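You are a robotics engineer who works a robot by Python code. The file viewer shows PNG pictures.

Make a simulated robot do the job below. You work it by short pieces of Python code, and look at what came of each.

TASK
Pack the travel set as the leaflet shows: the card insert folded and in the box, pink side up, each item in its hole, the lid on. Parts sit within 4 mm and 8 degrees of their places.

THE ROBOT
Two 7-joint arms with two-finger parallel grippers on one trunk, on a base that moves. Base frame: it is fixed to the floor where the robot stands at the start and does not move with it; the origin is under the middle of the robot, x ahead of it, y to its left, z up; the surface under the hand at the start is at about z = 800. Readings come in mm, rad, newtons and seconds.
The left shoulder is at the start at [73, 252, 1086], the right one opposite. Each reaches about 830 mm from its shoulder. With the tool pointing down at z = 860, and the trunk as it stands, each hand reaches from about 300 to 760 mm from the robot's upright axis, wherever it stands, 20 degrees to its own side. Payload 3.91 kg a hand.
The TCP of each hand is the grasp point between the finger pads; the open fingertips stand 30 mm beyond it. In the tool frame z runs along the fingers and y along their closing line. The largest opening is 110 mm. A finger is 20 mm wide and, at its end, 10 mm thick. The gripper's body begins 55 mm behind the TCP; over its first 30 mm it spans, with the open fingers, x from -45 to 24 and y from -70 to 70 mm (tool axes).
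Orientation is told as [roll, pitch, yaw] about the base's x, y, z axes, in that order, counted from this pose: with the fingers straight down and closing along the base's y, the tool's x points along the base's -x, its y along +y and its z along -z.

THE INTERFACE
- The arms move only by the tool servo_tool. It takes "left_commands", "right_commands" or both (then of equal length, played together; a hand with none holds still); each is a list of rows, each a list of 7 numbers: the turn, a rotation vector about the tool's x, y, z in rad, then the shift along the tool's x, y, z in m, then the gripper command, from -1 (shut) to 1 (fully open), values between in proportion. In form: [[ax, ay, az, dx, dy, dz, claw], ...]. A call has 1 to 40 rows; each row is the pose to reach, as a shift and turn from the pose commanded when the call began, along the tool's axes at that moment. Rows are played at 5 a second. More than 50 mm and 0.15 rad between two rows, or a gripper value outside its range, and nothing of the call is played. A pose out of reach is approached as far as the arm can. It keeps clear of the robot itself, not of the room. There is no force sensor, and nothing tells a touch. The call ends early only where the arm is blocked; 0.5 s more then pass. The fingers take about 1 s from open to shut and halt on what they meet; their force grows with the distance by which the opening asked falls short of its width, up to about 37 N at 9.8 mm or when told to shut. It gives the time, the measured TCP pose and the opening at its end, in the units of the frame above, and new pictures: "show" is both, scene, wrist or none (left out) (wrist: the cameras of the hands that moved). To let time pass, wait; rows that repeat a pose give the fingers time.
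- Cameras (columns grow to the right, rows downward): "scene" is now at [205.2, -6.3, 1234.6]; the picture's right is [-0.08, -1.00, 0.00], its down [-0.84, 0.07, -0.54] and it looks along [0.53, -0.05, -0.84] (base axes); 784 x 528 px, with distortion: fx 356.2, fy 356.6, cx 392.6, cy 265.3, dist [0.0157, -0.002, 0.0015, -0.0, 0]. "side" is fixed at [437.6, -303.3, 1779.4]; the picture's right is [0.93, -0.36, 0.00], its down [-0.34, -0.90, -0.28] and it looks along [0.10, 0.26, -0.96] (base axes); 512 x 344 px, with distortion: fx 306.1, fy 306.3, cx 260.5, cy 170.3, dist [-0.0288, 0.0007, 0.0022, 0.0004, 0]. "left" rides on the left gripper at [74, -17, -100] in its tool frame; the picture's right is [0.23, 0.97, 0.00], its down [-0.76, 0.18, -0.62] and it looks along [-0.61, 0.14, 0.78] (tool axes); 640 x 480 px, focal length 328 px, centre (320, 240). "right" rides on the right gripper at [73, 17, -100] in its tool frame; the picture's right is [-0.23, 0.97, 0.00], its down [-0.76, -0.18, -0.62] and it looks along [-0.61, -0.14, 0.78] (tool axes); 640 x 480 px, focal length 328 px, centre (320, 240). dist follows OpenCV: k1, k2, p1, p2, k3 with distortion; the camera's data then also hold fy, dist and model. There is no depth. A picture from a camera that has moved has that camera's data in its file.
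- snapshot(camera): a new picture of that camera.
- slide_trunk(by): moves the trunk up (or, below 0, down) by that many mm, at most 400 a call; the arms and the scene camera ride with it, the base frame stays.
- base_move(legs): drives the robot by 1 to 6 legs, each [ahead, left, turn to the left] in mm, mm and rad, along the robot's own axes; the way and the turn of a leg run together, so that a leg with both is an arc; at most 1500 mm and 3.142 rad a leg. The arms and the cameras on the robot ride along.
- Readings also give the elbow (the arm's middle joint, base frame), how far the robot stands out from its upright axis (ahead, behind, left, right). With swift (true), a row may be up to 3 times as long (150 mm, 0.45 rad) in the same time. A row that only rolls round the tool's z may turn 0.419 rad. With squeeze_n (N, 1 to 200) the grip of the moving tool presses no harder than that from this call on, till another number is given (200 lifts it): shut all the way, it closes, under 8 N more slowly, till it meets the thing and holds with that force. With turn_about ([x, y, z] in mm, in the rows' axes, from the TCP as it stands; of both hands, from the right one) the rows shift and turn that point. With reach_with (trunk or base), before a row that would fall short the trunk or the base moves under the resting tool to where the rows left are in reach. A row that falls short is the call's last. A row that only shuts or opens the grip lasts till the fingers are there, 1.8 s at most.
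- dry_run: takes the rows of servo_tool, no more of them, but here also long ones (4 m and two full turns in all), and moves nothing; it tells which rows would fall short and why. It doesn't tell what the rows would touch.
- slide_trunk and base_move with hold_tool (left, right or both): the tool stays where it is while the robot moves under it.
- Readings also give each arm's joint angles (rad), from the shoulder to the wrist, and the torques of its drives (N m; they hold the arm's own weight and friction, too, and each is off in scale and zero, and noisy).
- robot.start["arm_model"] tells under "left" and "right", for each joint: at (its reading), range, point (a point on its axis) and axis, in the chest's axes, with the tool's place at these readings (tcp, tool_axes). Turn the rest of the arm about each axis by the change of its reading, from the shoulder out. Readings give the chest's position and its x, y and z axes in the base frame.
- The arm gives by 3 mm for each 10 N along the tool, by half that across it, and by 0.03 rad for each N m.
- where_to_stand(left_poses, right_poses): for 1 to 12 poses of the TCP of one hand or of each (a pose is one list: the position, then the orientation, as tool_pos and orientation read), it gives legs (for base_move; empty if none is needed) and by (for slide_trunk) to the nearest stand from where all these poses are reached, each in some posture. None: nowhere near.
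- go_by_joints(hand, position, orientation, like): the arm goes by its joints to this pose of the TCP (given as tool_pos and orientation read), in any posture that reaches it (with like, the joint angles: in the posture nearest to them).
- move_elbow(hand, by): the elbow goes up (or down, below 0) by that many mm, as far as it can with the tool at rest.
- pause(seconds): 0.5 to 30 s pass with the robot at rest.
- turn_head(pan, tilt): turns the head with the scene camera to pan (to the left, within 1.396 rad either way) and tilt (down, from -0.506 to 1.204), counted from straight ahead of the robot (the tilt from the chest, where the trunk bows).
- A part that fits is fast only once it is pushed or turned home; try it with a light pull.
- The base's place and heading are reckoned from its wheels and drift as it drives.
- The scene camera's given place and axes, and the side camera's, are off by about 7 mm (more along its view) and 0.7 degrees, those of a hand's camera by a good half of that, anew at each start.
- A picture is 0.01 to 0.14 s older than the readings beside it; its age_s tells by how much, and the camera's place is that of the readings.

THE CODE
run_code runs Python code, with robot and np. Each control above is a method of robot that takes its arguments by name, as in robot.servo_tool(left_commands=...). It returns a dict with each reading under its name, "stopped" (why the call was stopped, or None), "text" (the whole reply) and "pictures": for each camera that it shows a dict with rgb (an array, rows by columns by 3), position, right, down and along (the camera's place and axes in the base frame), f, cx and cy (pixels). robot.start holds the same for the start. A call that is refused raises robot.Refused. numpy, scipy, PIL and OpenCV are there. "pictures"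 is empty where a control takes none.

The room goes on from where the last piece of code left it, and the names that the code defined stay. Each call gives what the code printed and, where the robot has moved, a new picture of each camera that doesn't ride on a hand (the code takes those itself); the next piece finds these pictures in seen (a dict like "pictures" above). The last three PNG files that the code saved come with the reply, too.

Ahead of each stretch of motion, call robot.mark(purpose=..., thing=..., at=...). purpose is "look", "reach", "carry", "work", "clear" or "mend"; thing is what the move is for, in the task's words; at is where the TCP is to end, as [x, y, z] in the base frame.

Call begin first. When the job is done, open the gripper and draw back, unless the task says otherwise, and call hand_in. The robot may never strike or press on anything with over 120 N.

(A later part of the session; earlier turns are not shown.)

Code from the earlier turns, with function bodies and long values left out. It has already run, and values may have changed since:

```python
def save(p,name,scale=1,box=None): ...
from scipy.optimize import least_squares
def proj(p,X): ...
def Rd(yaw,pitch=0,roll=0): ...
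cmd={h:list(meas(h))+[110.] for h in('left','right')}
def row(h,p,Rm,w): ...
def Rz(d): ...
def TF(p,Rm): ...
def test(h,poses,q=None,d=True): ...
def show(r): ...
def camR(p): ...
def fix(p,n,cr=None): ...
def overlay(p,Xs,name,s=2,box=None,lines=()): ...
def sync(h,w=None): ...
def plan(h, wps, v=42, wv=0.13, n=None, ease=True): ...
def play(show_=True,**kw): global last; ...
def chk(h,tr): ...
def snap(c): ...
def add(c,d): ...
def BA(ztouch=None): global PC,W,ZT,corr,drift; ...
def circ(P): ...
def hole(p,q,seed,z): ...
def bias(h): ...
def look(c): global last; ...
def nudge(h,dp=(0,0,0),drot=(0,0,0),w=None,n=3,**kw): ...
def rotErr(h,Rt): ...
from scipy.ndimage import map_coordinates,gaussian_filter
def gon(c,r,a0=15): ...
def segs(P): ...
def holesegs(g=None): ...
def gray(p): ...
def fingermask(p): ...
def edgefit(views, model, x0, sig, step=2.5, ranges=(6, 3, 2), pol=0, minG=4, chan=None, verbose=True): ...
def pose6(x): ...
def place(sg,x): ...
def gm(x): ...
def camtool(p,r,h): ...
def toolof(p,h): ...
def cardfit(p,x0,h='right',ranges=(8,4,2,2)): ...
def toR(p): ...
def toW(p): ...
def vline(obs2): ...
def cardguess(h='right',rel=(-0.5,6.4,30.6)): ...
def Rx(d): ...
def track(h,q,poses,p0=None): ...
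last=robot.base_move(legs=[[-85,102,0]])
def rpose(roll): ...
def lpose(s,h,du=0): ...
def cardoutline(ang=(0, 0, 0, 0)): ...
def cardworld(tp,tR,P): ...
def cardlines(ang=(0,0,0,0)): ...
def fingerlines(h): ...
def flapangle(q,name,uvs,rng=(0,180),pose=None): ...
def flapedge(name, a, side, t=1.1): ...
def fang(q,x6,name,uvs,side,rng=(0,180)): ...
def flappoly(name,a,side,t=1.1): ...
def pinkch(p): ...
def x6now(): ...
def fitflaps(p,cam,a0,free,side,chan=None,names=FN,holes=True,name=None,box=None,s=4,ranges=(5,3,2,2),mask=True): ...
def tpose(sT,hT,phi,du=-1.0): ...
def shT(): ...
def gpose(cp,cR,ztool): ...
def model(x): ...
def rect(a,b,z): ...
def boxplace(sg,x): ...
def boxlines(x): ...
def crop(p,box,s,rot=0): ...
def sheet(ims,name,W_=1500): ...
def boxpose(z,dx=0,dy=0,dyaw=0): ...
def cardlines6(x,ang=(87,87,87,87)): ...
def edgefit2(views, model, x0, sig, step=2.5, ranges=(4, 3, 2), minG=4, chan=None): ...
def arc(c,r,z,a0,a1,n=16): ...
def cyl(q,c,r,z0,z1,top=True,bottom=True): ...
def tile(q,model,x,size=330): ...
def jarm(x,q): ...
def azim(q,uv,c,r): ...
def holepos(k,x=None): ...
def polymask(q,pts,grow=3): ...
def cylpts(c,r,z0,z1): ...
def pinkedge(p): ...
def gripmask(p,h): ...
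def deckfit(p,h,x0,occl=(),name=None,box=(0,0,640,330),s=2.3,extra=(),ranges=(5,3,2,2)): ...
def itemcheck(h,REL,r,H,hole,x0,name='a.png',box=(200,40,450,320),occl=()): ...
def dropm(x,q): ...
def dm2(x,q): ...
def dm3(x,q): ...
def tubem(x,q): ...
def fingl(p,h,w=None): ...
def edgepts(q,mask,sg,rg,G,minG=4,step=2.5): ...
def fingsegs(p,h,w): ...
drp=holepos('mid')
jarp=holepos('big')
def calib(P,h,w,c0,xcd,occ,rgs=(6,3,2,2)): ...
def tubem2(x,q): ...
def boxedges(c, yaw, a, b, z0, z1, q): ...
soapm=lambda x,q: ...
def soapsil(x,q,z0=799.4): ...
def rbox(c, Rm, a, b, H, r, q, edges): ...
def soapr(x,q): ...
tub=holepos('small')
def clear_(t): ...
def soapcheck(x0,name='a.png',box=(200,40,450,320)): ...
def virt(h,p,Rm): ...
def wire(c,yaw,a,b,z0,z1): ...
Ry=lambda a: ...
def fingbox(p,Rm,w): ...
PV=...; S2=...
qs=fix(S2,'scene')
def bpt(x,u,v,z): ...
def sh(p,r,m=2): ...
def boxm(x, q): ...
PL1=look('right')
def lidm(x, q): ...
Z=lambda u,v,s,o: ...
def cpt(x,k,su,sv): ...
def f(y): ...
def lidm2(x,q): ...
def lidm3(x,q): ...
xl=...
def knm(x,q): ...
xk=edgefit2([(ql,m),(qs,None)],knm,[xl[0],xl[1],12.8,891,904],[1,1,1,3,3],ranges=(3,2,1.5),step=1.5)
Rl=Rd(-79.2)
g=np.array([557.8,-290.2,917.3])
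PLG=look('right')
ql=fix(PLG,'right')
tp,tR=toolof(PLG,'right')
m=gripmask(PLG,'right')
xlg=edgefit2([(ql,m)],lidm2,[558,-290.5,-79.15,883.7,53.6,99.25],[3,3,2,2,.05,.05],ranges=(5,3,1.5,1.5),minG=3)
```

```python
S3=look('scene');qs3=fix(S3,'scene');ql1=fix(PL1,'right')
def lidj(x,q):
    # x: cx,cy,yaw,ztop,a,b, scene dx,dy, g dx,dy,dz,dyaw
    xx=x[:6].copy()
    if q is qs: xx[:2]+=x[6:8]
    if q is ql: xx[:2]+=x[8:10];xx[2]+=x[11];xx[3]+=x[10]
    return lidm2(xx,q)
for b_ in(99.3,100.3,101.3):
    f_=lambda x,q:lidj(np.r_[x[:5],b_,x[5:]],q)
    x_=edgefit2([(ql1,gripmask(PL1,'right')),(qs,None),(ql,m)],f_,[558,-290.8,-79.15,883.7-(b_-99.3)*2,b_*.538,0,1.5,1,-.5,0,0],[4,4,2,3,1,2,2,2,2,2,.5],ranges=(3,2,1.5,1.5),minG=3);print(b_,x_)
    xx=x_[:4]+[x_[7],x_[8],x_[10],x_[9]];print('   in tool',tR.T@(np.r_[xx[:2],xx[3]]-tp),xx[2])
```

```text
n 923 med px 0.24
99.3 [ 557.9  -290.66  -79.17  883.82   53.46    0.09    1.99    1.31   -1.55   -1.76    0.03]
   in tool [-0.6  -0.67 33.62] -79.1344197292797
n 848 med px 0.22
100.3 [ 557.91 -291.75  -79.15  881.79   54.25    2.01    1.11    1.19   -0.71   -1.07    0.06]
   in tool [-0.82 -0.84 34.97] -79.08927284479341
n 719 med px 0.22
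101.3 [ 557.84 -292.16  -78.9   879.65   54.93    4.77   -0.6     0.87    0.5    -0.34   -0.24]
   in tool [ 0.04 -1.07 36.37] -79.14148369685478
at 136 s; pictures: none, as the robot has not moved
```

```python
RELl=np.array([-0.7,-0.7,116.2]);dyl=-79.12+79.37
Rp=Rd(17.3-dyl)
bcen=np.array([473.7,117.7]);hov=np.r_[bcen,850.3]-Rp@RELl;print(hov,toR(hov))
g=cmd['right'][0].copy()
trl=plan('right',[(g+[0,0,24],Rl,0),(toW([419,-372,985]),Rd(17-68),0),(toW([430,-255,1016]),Rd(17-24),0),(toW([448,-110,1019]),Rd(17-3),0),(hov+Rz(17)@[-.5,-9,36],Rp,0),(hov,Rp,0)],v=32,wv=.12)
print(robot.dry_run(right_commands=[row('right',*t) for t in trl])['text'],len(trl))
items=[(toR(drp),15,884),(toR(tub),9.5,872),(toR(jarp),24,863),(toR(holepos('rect')),31,862)]
for t in trl:
    b=t[0]+t[1]@RELl;cs=np.array([toR(b+t[1]@[sa*54,sb*100.3,0]) for sa in(-1,1) for sb in(-1,1)])
    lf=min(524+.5*(c_[2]-800)-c_[0] for c_ in cs)
    cl_=[]
    for c_,r_,zt in items:
        l=np.abs(t[1].T@(toW(np.r_[c_[:2],b[2]])-b))[:2]
        dout=np.hypot(max(l[0]-54,0),max(l[1]-100.3,0))-r_;din=min(50-l[0],96-l[1])-r_
        cl_.append(int(max(dout,din,b[2]-zt)))
    print(toR(b),'leaf',int(lf),'maxy',int(cs[:,1].max()),cl_)
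```

```text
[472.83 118.16 966.5 ] [453.22 -11.65 966.5 ]
every row is in reach 22
[ 414.32 -427.64  810.16] leaf 9 maxy -363 [351, 339, 393, 274]
[ 414.36 -427.32  829.3 ] leaf 20 maxy -365 [351, 339, 393, 274]
[ 414.95 -419.8   843.68] leaf 28 maxy -361 [338, 330, 382, 262]
[ 416.03 -405.29  854.34] leaf 27 maxy -336 [312, 310, 358, 239]
[ 417.38 -387.81  862.54] leaf 26 maxy -308 [284, 282, 329, 211]
[ 418.75 -371.33  869.51] leaf 26 maxy -282 [258, 255, 303, 184]
[ 420.13 -356.    876.19] leaf 28 maxy -259 [234, 230, 279, 160]
[ 421.61 -340.08  882.51] leaf 30 maxy -237 [211, 206, 256, 136]
[ 423.24 -323.26  888.23] leaf 34 maxy -215 [190, 183, 233, 114]
[ 425.06 -305.19  893.11] leaf 39 maxy -193 [169, 160, 212, 92]
[ 427.12 -285.55  896.88] leaf 45 maxy -172 [150, 138, 191, 72]
[ 429.46 -264.03  899.31] leaf 51 maxy -150 [131, 116, 170, 53]
[ 432.34 -239.41  900.49] leaf 55 maxy -126 [111, 93, 148, 38]
[ 436.35 -209.48  901.42] leaf 58 maxy -97 [85, 66, 122, 39]
[ 440.89 -176.28  902.16] leaf 60 maxy -66 [53, 36, 92, 40]
[ 445.27 -142.17  902.64] leaf 63 maxy -35 [18, 30, 59, 40]
[ 448.77 -109.51  902.8 ] leaf 67 maxy -6 [18, 30, 39, 40]
[451.14 -73.58 900.45] leaf 65 maxy 28 [17, 28, 37, 38]
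[452.68 -38.9  894.14] leaf 62 maxy 62 [18, 22, 31, 32]
[453.53 -19.44 883.71] leaf 58 maxy 80 [18, 17, 20, 21]
[453.88 -13.07 859.95] leaf 46 maxy 87 [19, 17, 16, 7]
[453.92 -12.35 850.3 ] leaf 41 maxy 87 [19, 17, 17, 7]
at 136 s; pictures: scene, side
```

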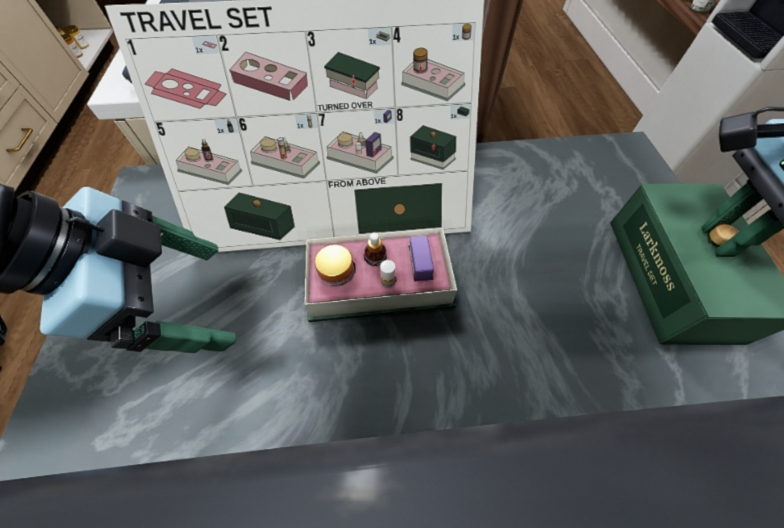

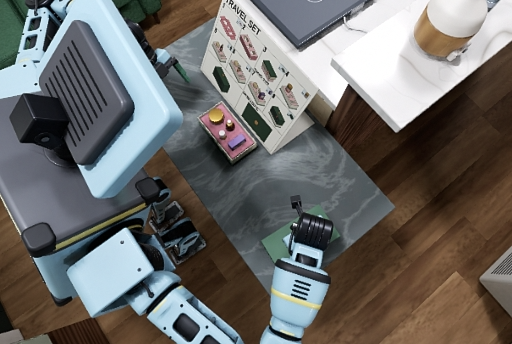

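```python
robot.mark(purpose='carry',thing='lid',at=(hov-[0,0,43]).tolist())
play(right=trl+[trl[-1]])
PR=look('right');PV2=look('left');S4=look('scene')
print(toolof(PR,'right')[0],toolof(PV2,'left')[0],toolof(PV,'left')[0],last['chest position'])
save(PR,'a.png',1.8);save(PV2,'b.png',5,(225,95,445,320));save(S4,'c.png',5,(280,170,490,335))
```

```text
right N 23 t 141.1 [472.4 117.4 965.2] [ 0.17  0.06 17.02] w 25.1 err [-0.43 -0.76 -1.3 ] [ 0.15  0.11 -0.03] q [ 2.2   0.28 -1.48  1.75 -1.46  1.66 -1.66]
[471.29 117.69 967.36] [356.08 273.01 938.72] [355.88 273.16 938.92] [85.6, 14.4, 1100.1]
at 141 s; pictures: scene, side, a.png, b.png, c.png
```

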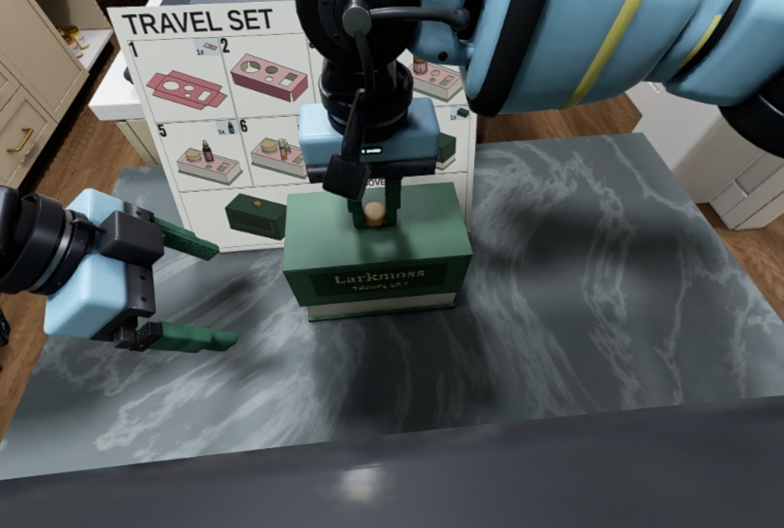

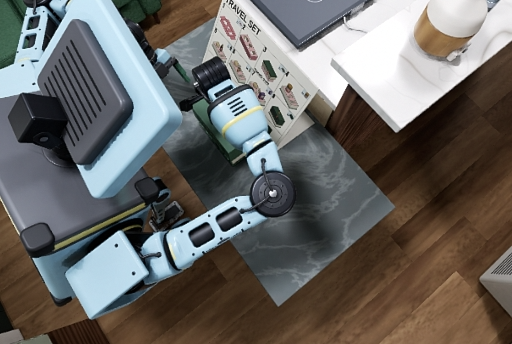

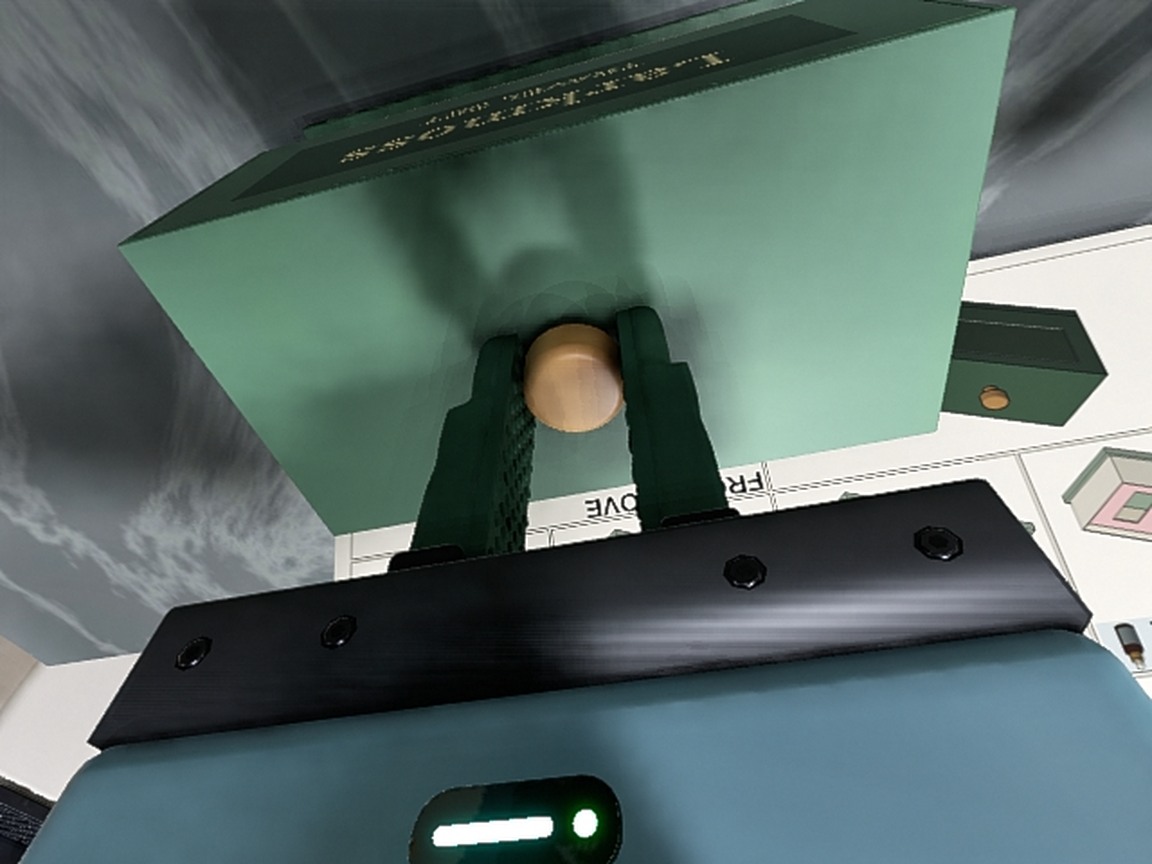

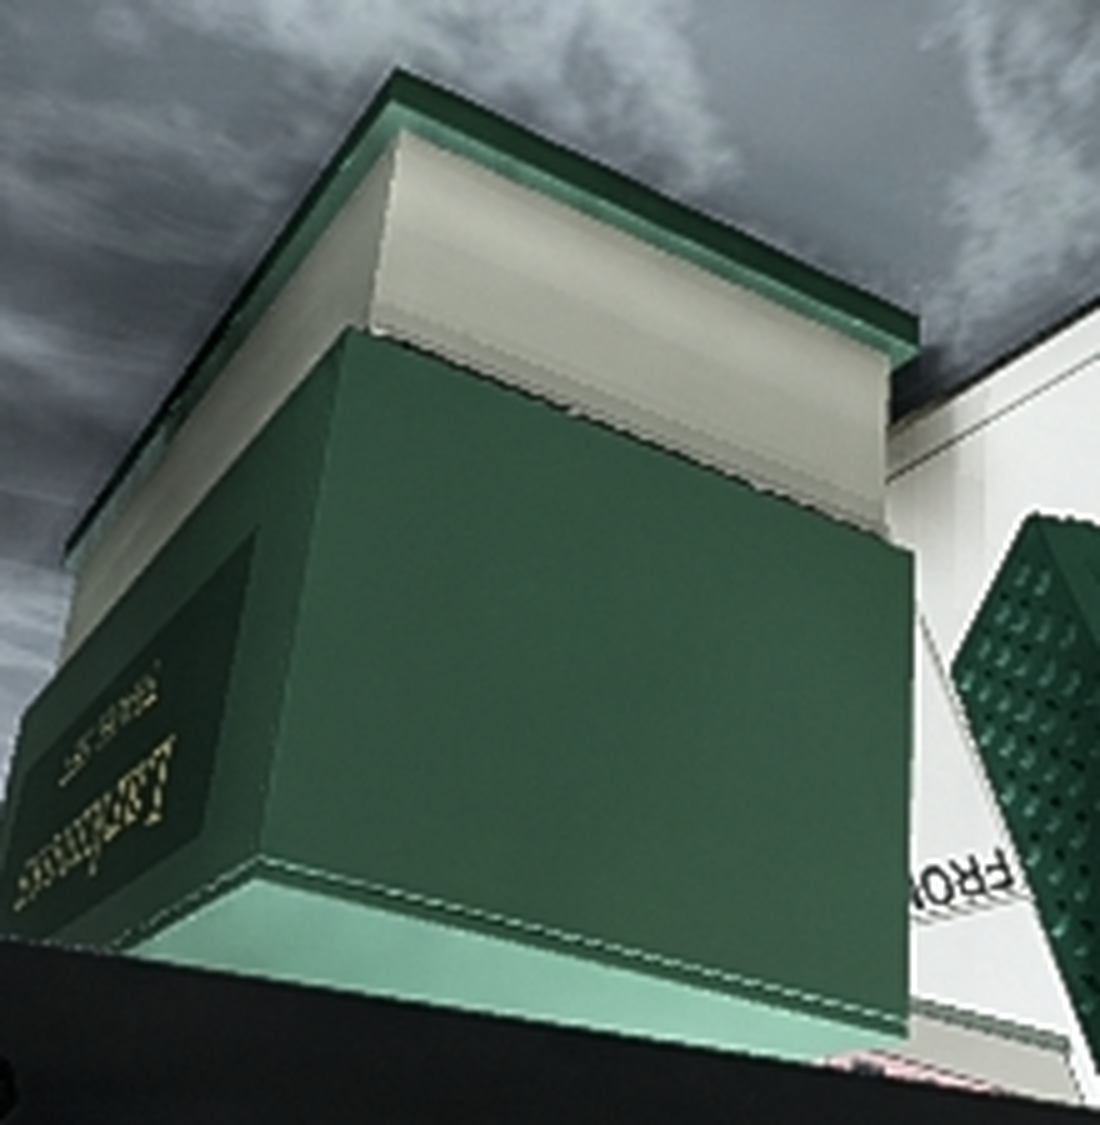

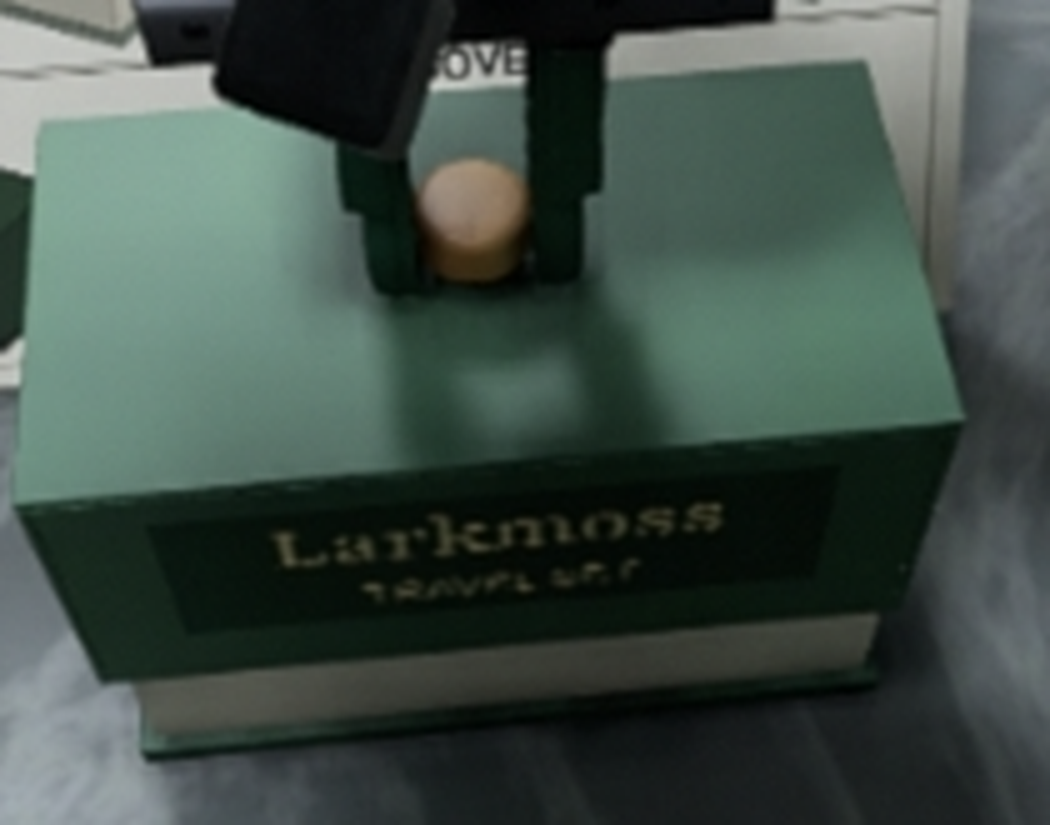

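```python
def edgepts3(q,mask,sg,rg,Gs,minG=3,step=2.5):
    dat=[];h,w=Gs[0].shape
    for si,s in enumerate(sg):
        a,b=s[:2];n=max(1,int(np.linalg.norm(b-a)/step));ts=(np.arange(n)+.5)/n
        U=proj(q,a+ts[:,None]*(b-a));d=np.diff(proj(q,[a,b]),axis=0)[0];d/=np.linalg.norm(d)+1e-9;nn=np.array([-d[1],d[0]])
        for t,u in zip(ts,U):
            if not(rg+2<u[0]<w-rg-3 and rg+2<u[1]<h-rg-3): continue
            if mask is not None and mask[int(u[1]),int(u[0])]: continue
            o=np.arange(-rg-1,rg+1.01,.25);pp=u+o[:,None]*nn
            pr=np.array([np.mean([map_coordinates(G,(pp+k*d)[:,::-1].T,order=1) for k in(-1,0,1)],0) for G in Gs])
            g=np.sqrt(((pr[:,4:]-pr[:,:-4])**2).mean(0));i=g.argmax()
            if g[i]<minG or i==0 or i==len(g)-1: continue
            lo,hi=max(0,i-3),min(len(g),i+4);ww=np.clip(g[lo:hi]-.6*g[i],0,None);oo=(ww*o[2:-2][lo:hi]).sum()/ww.sum()
            dat.append((si,t,u+oo*nn,nn))
    return [np.array([d[k] for d in dat]) for k in range(4)]
def jfit(views,x0,sig,ranges=(3,2,1.5,1.5),s=.5):
    # views: (q,mask,model(x)); gaussian prior, robust data
    x=np.array(x0,float);x0=x.copy();sig=np.array(sig,float)
    Gs=[[gaussian_filter(v[0]['rgb'][...,c].astype(float),.5) for c in range(3)] for v in views]
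    for rg in ranges:
        D=[edgepts3(q,m,mod(x),rg,G) for (q,m,mod),G in zip(views,Gs)]
        def res(x):
            out=[]
            for (q,m,mod),(si,t,U,N) in zip(views,D):
                sg=mod(x);A_=np.array([s_[0] for s_ in sg]);B_=np.array([s_[1] for s_ in sg])
                out.append(((proj(q,A_[si]+t[:,None]*(B_-A_)[si])-U)*N).sum(1))
            return out
        def f(x):
            r=np.concatenate(res(x))/s;return np.r_[np.sign(r)*np.sqrt(np.log1p(r*r))*.5,(x-x0)/sig]
        so=least_squares(f,x,x_scale=np.minimum(sig,1));x=so.x
    sd=np.sqrt(np.diag(np.linalg.inv(so.jac.T@so.jac)))
    print('n',[len(d[0]) for d in D],'med',[round(float(np.median(np.abs(r))),2) for r in res(x)]);return x,sd,D,res(x)
def boxT(p6): 
    p,Rm=pose6(p6);return lambda u,v,z:p+Rm@np.array([u,v,z],float)
def boxsg(B,dm,cam,top):
    a,b,h,hf,af,bf=dm;zt=h if top is None else top
    sg=[sh(B(-a,-b,hf),B(-a,b,hf)),sh(B(-af,-bf,0),B(-af,bf,0))]
    if cam=='left':
        sg+=[sh(B(-a,b,hf),B(a,b,hf)),sh(B(-af,bf,0),B(af,bf,0)),sh(B(-af,bf,hf),B(af,bf,hf)),sh(B(af,bf,0),B(af,bf,hf),1)]
        if zt>hf+10: sg+=[sh(B(-a,b,hf),B(-a,b,zt-3)),sh(B(a,b,hf+2),B(a,b,zt-2)),sh(B(-a,-b,hf+2),B(-a,-b,zt-6))]
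    else:
        sg+=[sh(B(-af,bf,hf),B(-af+12,bf,hf),1),sh(B(-af,-bf,hf),B(-af+10,-bf,hf),1)][:0]
        if zt>hf+14: sg+=[sh(B(-a,b,hf+2),B(-a,b,zt-6)),sh(B(-a,-b,hf+2),B(-a,-b,zt-6))]
        if top is None: sg+=[sh(B(-a,b,h),B(a,b,h)),sh(B(-a,-b,h),B(a,-b,h))]
    return sg
def lidsg(B,rel,dl,cam):
    a,b,H=dl;L0=boxT(rel);L=lambda u,v,z:B(*L0(u,v,z))
    sg=[sh(L(-a,-b,0),L(-a,b,0)),sh(L(-a,b,0),L(-a,b,H-3)),sh(L(-a,-b,0),L(-a,-b,H-3))]
    if cam=='left': sg+=[sh(L(-a,b,0),L(a,b,0)),sh(L(a,b,0),L(a,b,H)),sh(L(-a,b,H),L(a,b,H)),sh(L(-a,-b,H),L(-a,b,H))]
    else: sg+=[sh(L(-a,-b,H),L(-a,b,H)),sh(L(-a,b,H),L(a,b,H)),sh(L(-a,-b,H),L(a,-b,H)),sh(L(a,55,H),L(a,b,H)),sh(L(a,-b,H),L(a,-45,H))]
    return sg
qv=fix(PV,'left');qv2=dict(qv);qv2['rgb']=PV2['rgb'];qs4=fix(S4,'scene');qs=fix(S2,'scene')
# x: rel6, liddim3, boxdim6, left6, scene6, scene4 shift3
X0=np.r_[0,0,50,0,0,0, 53.9,100.2,83, 49.5,95.9,44.5,7.3,53.6,100.2, 473.6,117.1,801.8,0,0,17.36, 472.5,117.4,798.6,0,0,17.3, 0,0,0]
SG=np.r_[3,3,3,.4,.3,.6, .6,.6,2, .3,.3,1,.5,.6,.6, 3,3,3,.4,.4,1, 3,3,3,.4,.4,1, 1.5,1.5,1.5]
def mk(cam,withlid,shift=False):
    def mod(x):
        p6=(x[15:21] if cam=='left' else x[21:27]).copy()
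        if shift: p6[:3]+=x[27:30]
        B=boxT(p6)
        return boxsg(B,x[9:15],cam,40 if withlid else None)+(lidsg(B,x[:6],x[6:9],cam) if withlid else [])
    return mod
ml=gripmask(PV2,'left')
views=[(qv,ml,mk('left',False)),(qv2,ml,mk('left',True)),(qs,None,mk('scene',False)),(qs4,None,mk('scene',True,True))]
XJ,sd,D,R_=jfit(views,X0,SG)
print('rel',XJ[:6],sd[:6]);print('lid',XJ[6:9],'box',XJ[9:15]);print(XJ[15:])
overlay(qv2,[],'a.png',5,(215,95,435,320),lines=[np.array(g_[:2]) for g_ in views[1][2](XJ)])
overlay(qs4,[],'b.png',5,(280,170,490,335),lines=[np.array(g_[:2]) for g_ in views[3][2](XJ)])
```

```text
n [280, 536, 214, 484] med [0.1, 0.12, 0.15, 0.11]
rel [-0.64  0.81 48.03 -0.05  0.07 -0.07] [0.33 0.47 0.53 0.21 0.15 0.1 ]
lid [53.49 99.57 84.65] box [ 49.56  95.93  44.84   6.88  53.79 100.73]
[473.93 116.71 802.15  -0.18   0.05  17.36 472.08 117.56 799.42   0.08   0.18  17.27   0.08   0.16  -0.4 ]
at 141 s; pictures: a.png, b.png
```

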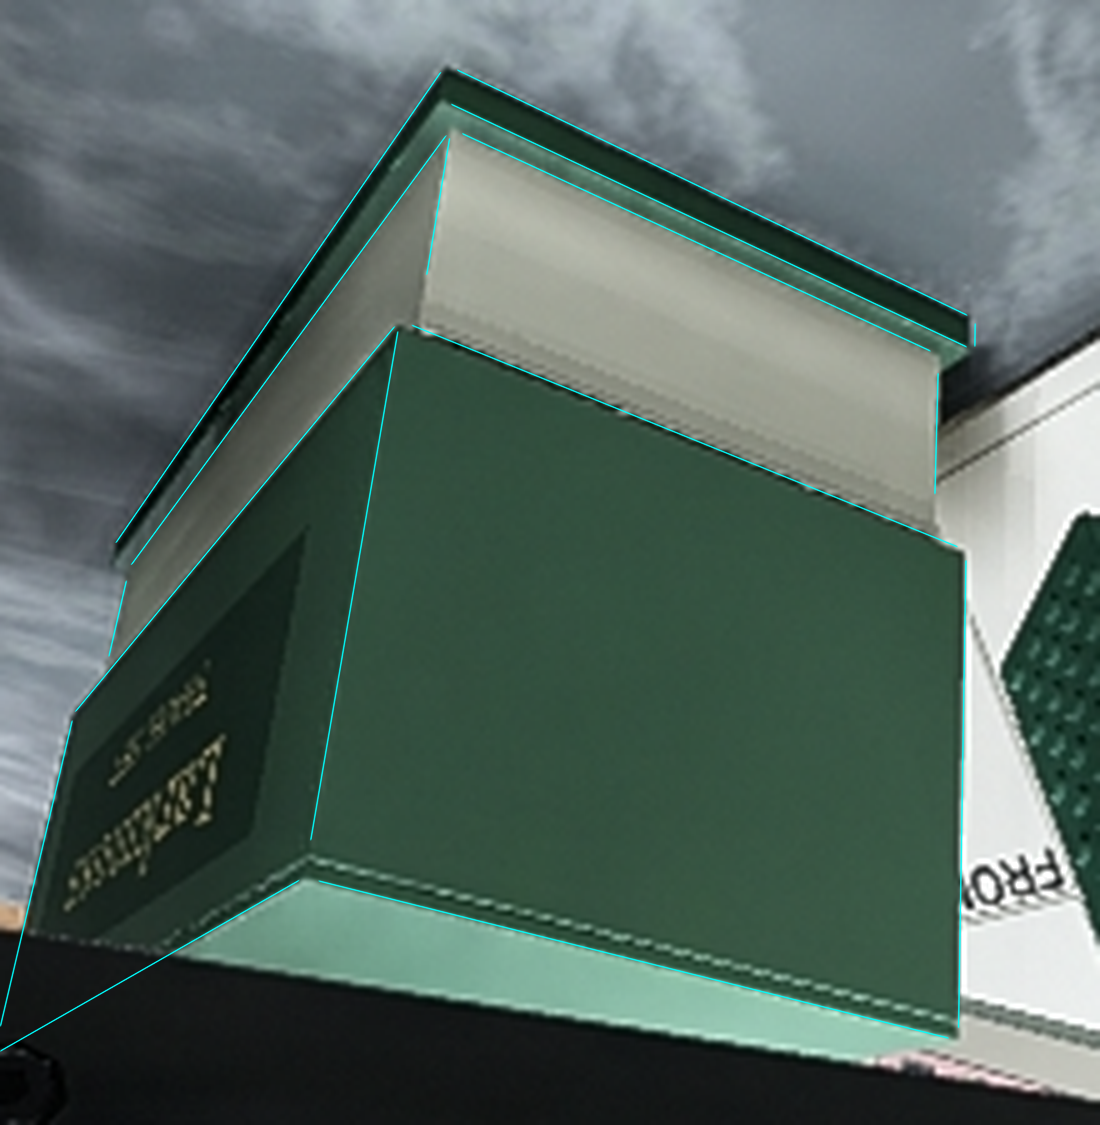

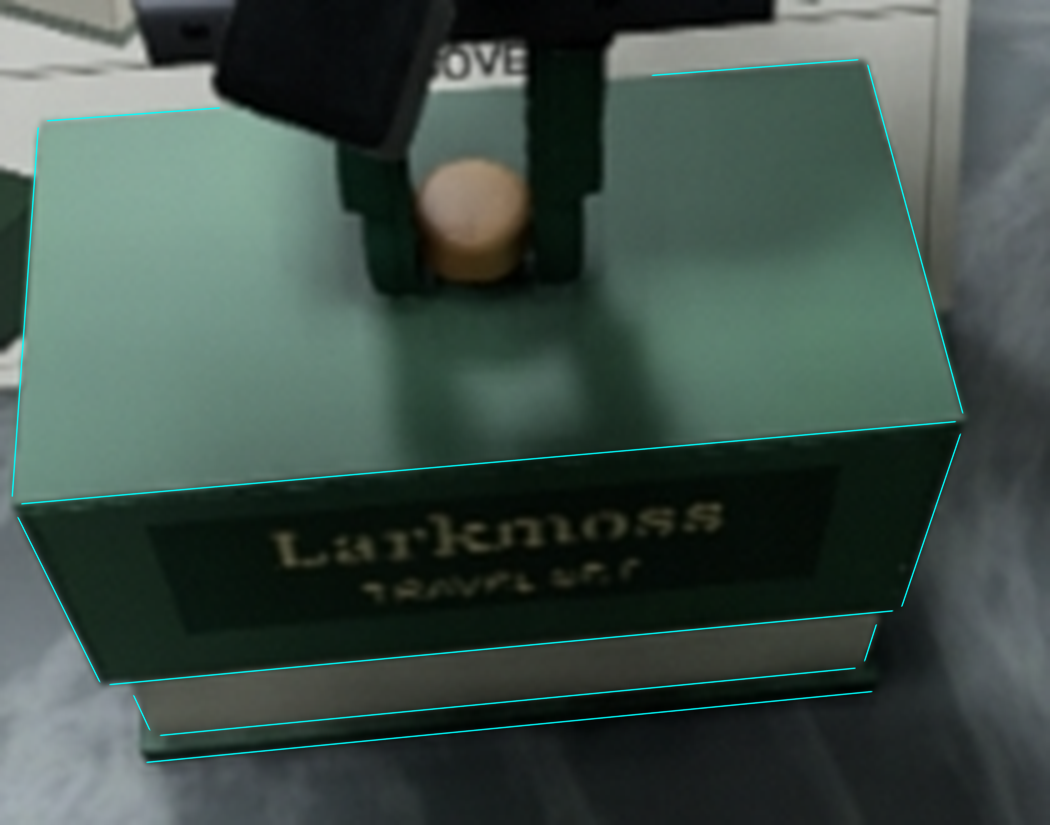

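```python
p0=cmd['right'][0].copy();dd=Rz(17.3)@[0.6,-0.7,0]
play(right=[(p0+dd+[0,0,-.5],Rp,0),(p0+dd+[0,0,-2],Rp,0),(p0+dd+[0,0,-5],Rp,0),(p0+dd+[0,0,-8.5],Rp,0),(p0+dd+[0,0,-11],Rp,0)])
def lidcheck(zg,name=('a.png','b.png')):
    Pv=look('left');Sx=look('scene');qa=dict(qv);qa['rgb']=Pv['rgb'];qb=fix(Sx,'scene')
    top=min(40,zg-6)
    def mk2(cam):
        def mod(y):
            x=XJ.copy();p6=(x[15:21] if cam=='left' else x[21:27]).copy();p6[:3]+=y[6:9] if cam=='left' else y[9:12];p6[5]+=y[12]
            B=boxT(p6);sg=boxsg(B,x[9:15],cam,top)
            if zg<14: sg=[sg[1]]+([sg[3],sg[5]] if cam=='left' else [])
            return sg+lidsg(B,y[:6],x[6:9],cam)
        return mod
    vs=[(qa,ml,mk2('left')),(qb,None,mk2('scene'))]
    y,sd,_,_=jfit(vs,[0,0,zg,0,0,0,0,0,0,0,0,0,0],[2,2,4,1,1,1,1,1,.5,1.5,1.5,1.5,.5],ranges=(4,2.5,1.5,1.5))
    print('rel',y[:6],'sd',sd[:3],'box shift',y[6:]);print('tp',toolof(look('right'),'right')[0],'cmd',cmd['right'][0])
    overlay(qa,[],name[0],5,(215,95,435,320),lines=[np.array(g_[:2]) for g_ in vs[0][2](y)])
    overlay(qb,[],name[1],5,(280,170,490,335),lines=[np.array(g_[:2]) for g_ in vs[1][2](y)])
    return y,Pv,Sx
y,Pv,Sx=lidcheck(38)
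```

```text
right N 5 t 142.4 [473.2 116.7 956.1] [ 0.11  0.06 17.02] w 25.1 err [-0.41 -0.97  0.6 ] [ 0.09  0.09 -0.03] q [ 2.18  0.28 -1.49  1.76 -1.48  1.65 -1.66]
n [552, 484] med [0.09, 0.11]
rel [-0.02 -1.03 37.58 -0.23  0.03 -0.1 ] sd [0.19 0.38 0.39] box shift [ 0.03 -0.28  0.06  0.    0.39 -0.59 -0.05]
tp [473.38 116.74 956.6 ] cmd [473.61 117.67 955.5 ]
at 142 s; pictures: scene, side, a.png, b.png
```

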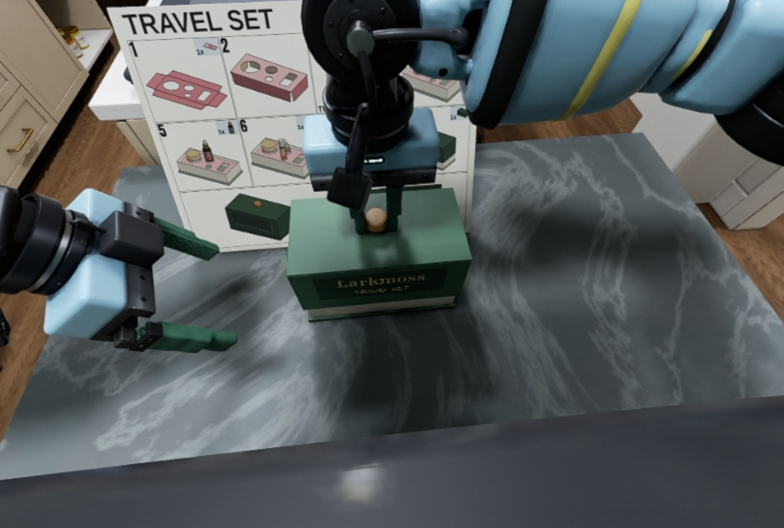

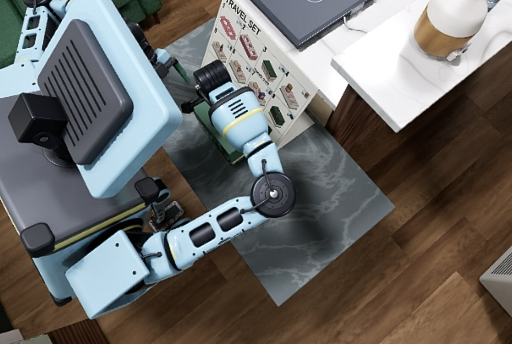

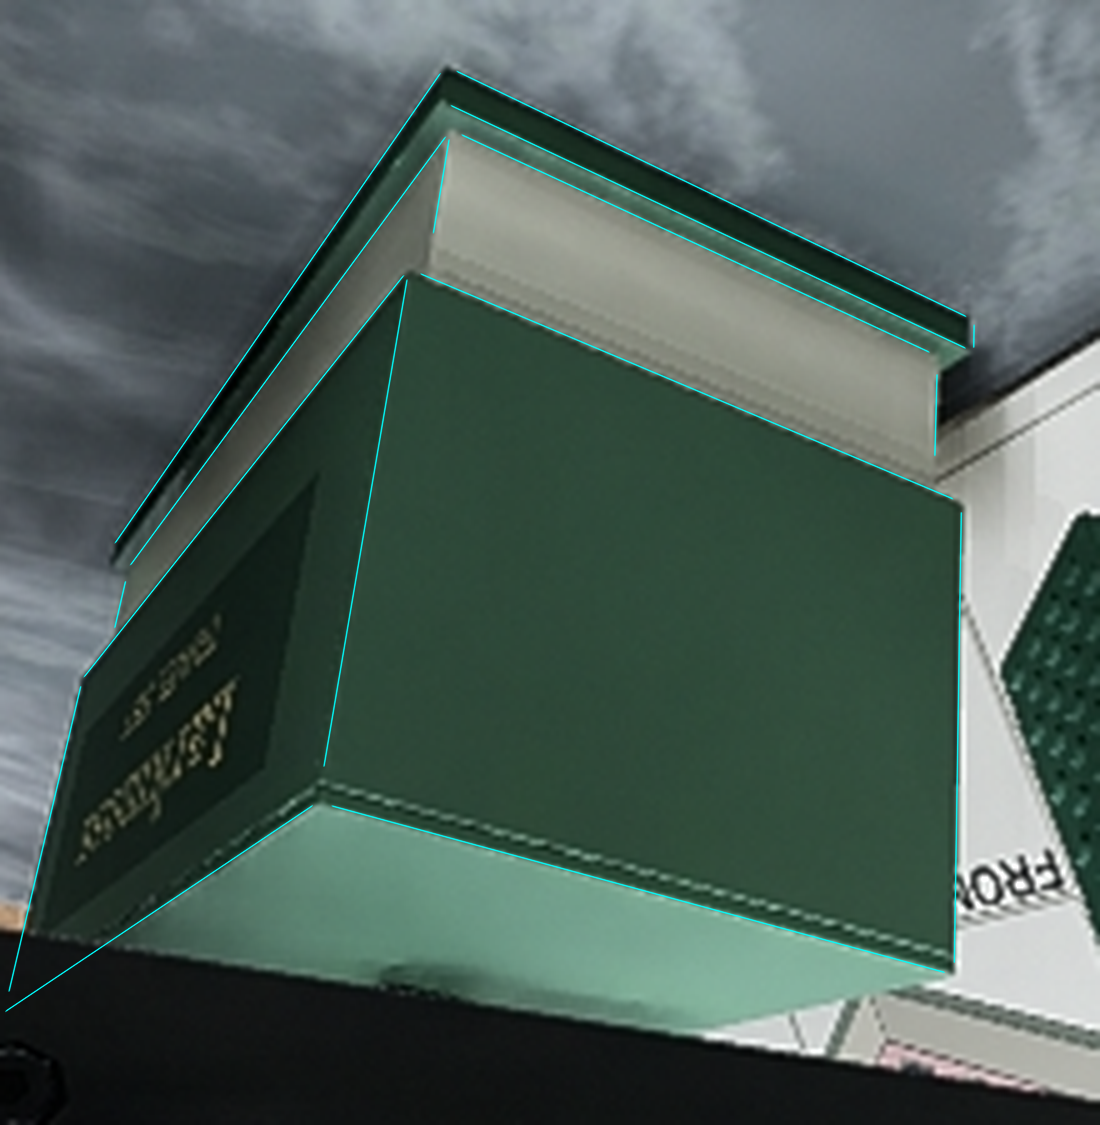

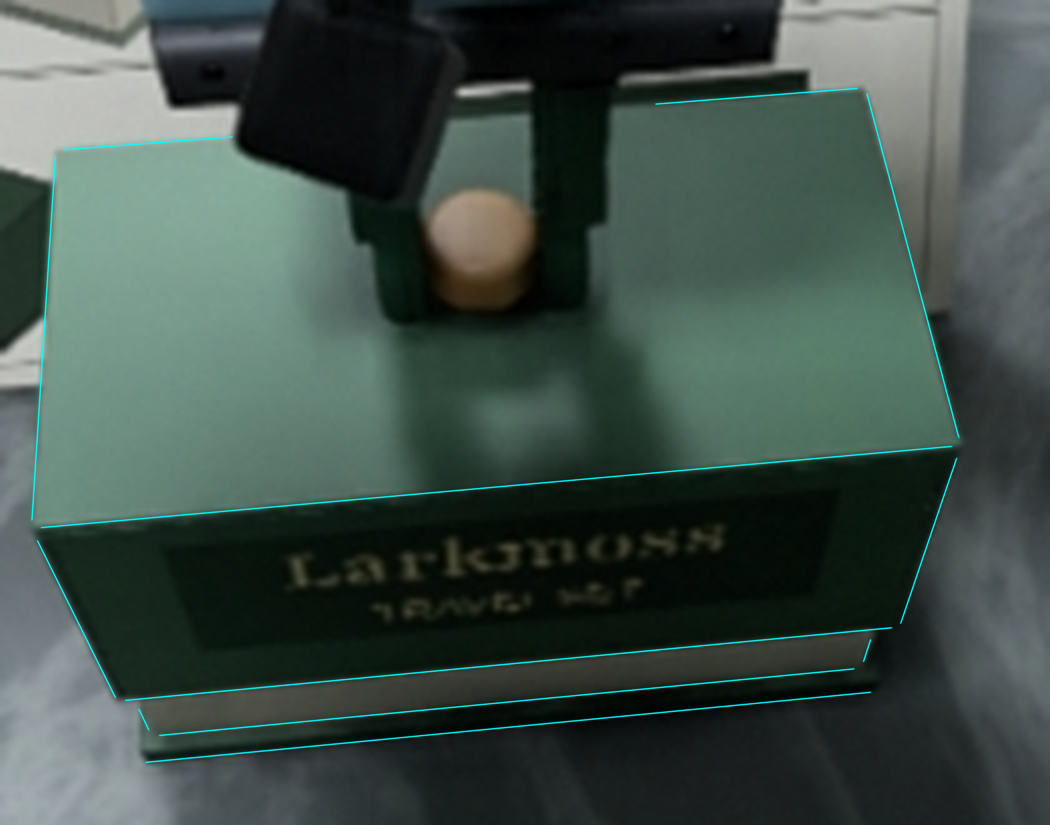

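```python
p0=cmd['right'][0].copy();dd=Rz(17.3)@[0,0.6,0];pe=p0+dd;pe[2]=923.0
play(right=plan('right',[(p0+dd+[0,0,-5],None,0),(pe,None,0)],n=8))
print(last.get('right_joint torques'),[k for k in last if 'right' in k])
y,Pv,Sx=lidcheck(8)
```

```text
right N 8 t 144.2 [473.9 118.2 925.2] [-0.06 -0.06 16.9 ] w 25.1 err [ 0.47 -0.05  2.2 ] [-0.04 -0.07 -0.15] q [ 2.13  0.28 -1.53  1.77 -1.54  1.61 -1.66]
[15.86, 1.68, 7.98, 0.25, -0.31, -0.21, -0.08] ['right_tool_pos', 'right_orientation', 'right_width', 'right_joint angles', 'right_joint torques', 'right_elbow', "right joints allow a turn about the tool's z of"]
n [401, 323] med [0.12, 0.22]
rel [ 0.18  0.87  6.33 -0.13  0.15  0.01] sd [0.25 0.5  0.49] box shift [ 0.16 -0.21 -0.05  0.08 -0.75 -0.22 -0.07]
tp [473.53 117.29 924.02] cmd [473.43 118.25 923.  ]
at 144 s; pictures: scene, side, a.png, b.png
```

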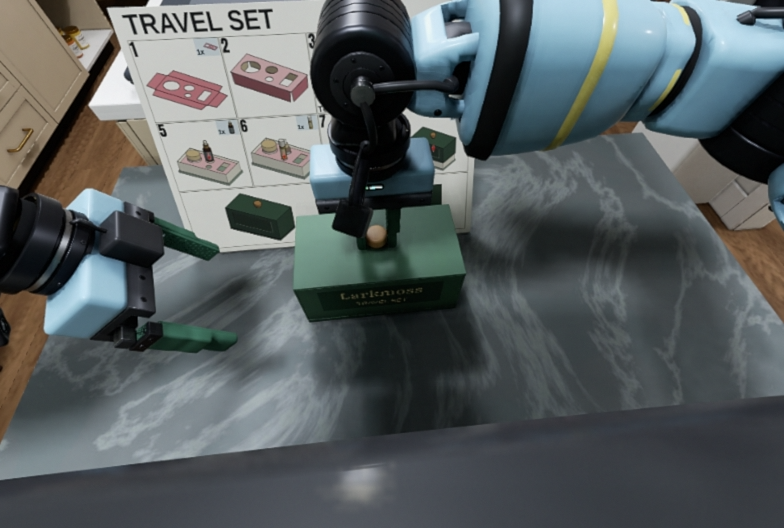

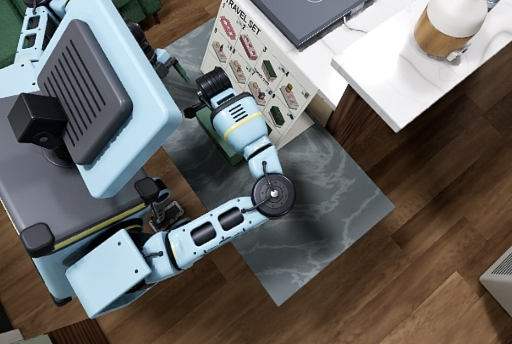

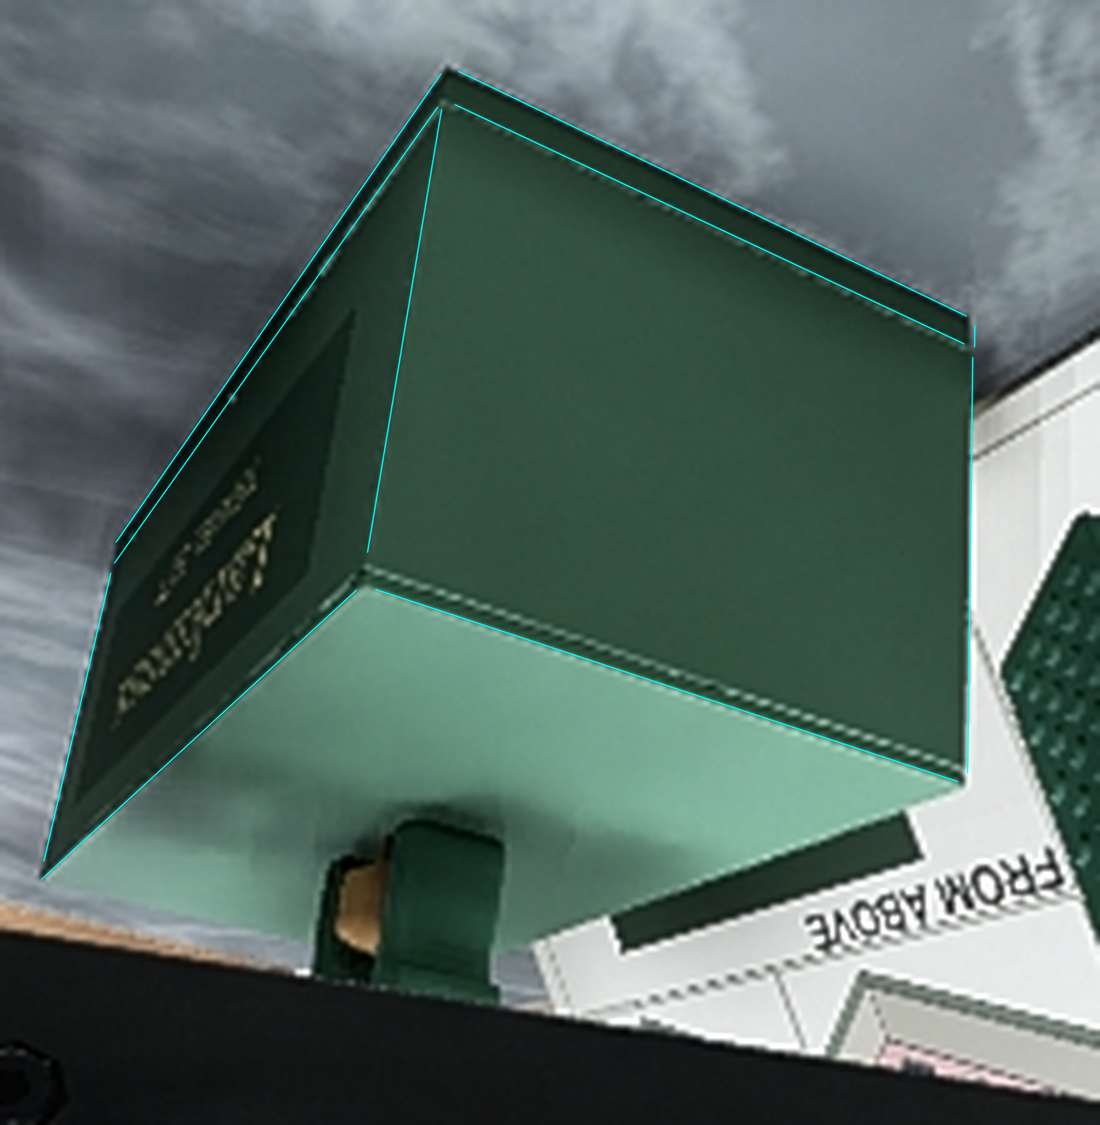

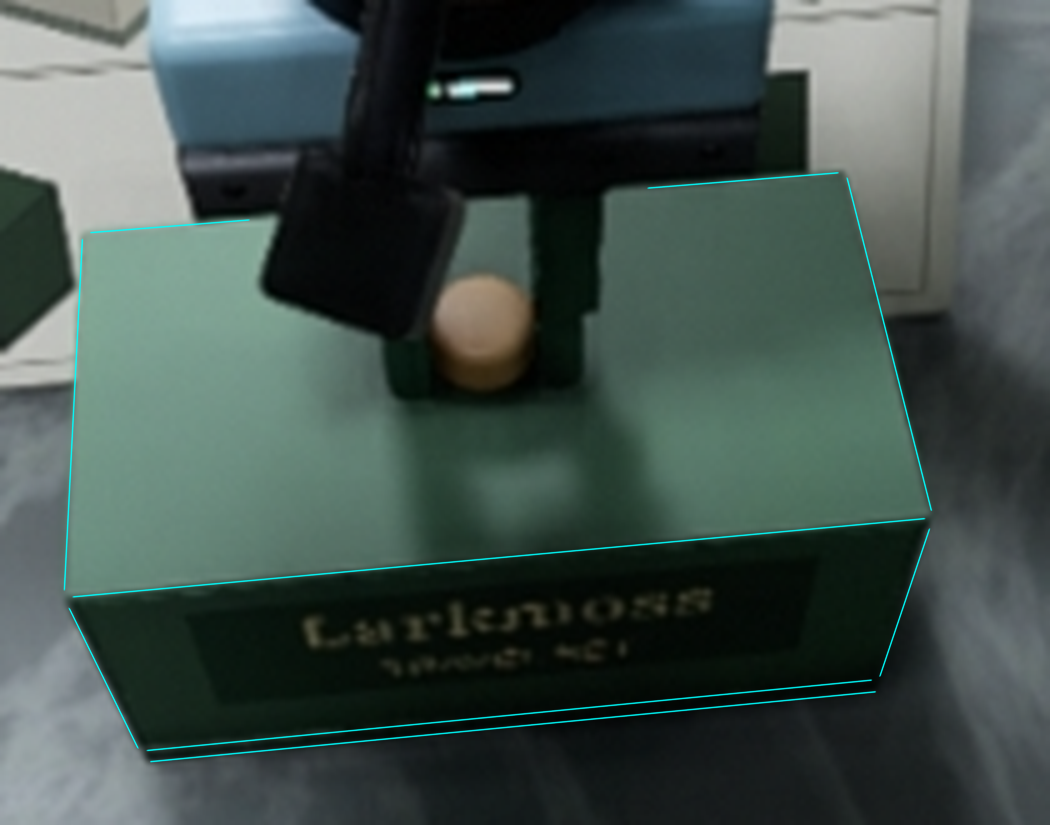

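```python
p0=cmd['right'][0].copy();pe=p0.copy();pe[2]=915.0
robot.mark(purpose='work',thing='lid',at=[473.6,117.7,924])
play(right=plan('right',[(pe,None,0)],n=4)+[(pe,Rp,0)])
print(last['right_joint torques'])
y,Pv,Sx=lidcheck(6.5)
```

```text
right N 5 t 145.3 [473.8 118.2 925.2] [ 0.06 -0.17 16.9 ] w 25.1 err [ 0.37 -0.05 10.2 ] [ 0.1  -0.15 -0.15] q [ 2.13  0.28 -1.53  1.77 -1.54  1.61 -1.66]
[11.11, 0.11, 2.74, 0.61, -0.26, -0.39, 0.06]
n [401, 324] med [0.11, 0.2]
rel [ 0.18  0.82  6.18 -0.12  0.19 -0.  ] sd [0.25 0.49 0.49] box shift [ 0.72  0.29 -0.01  0.14 -0.61 -0.35 -0.06]
tp [472.37 118.47 924.27] cmd [473.43 118.25 915.  ]
at 145 s; pictures: scene, side, a.png, b.png
```

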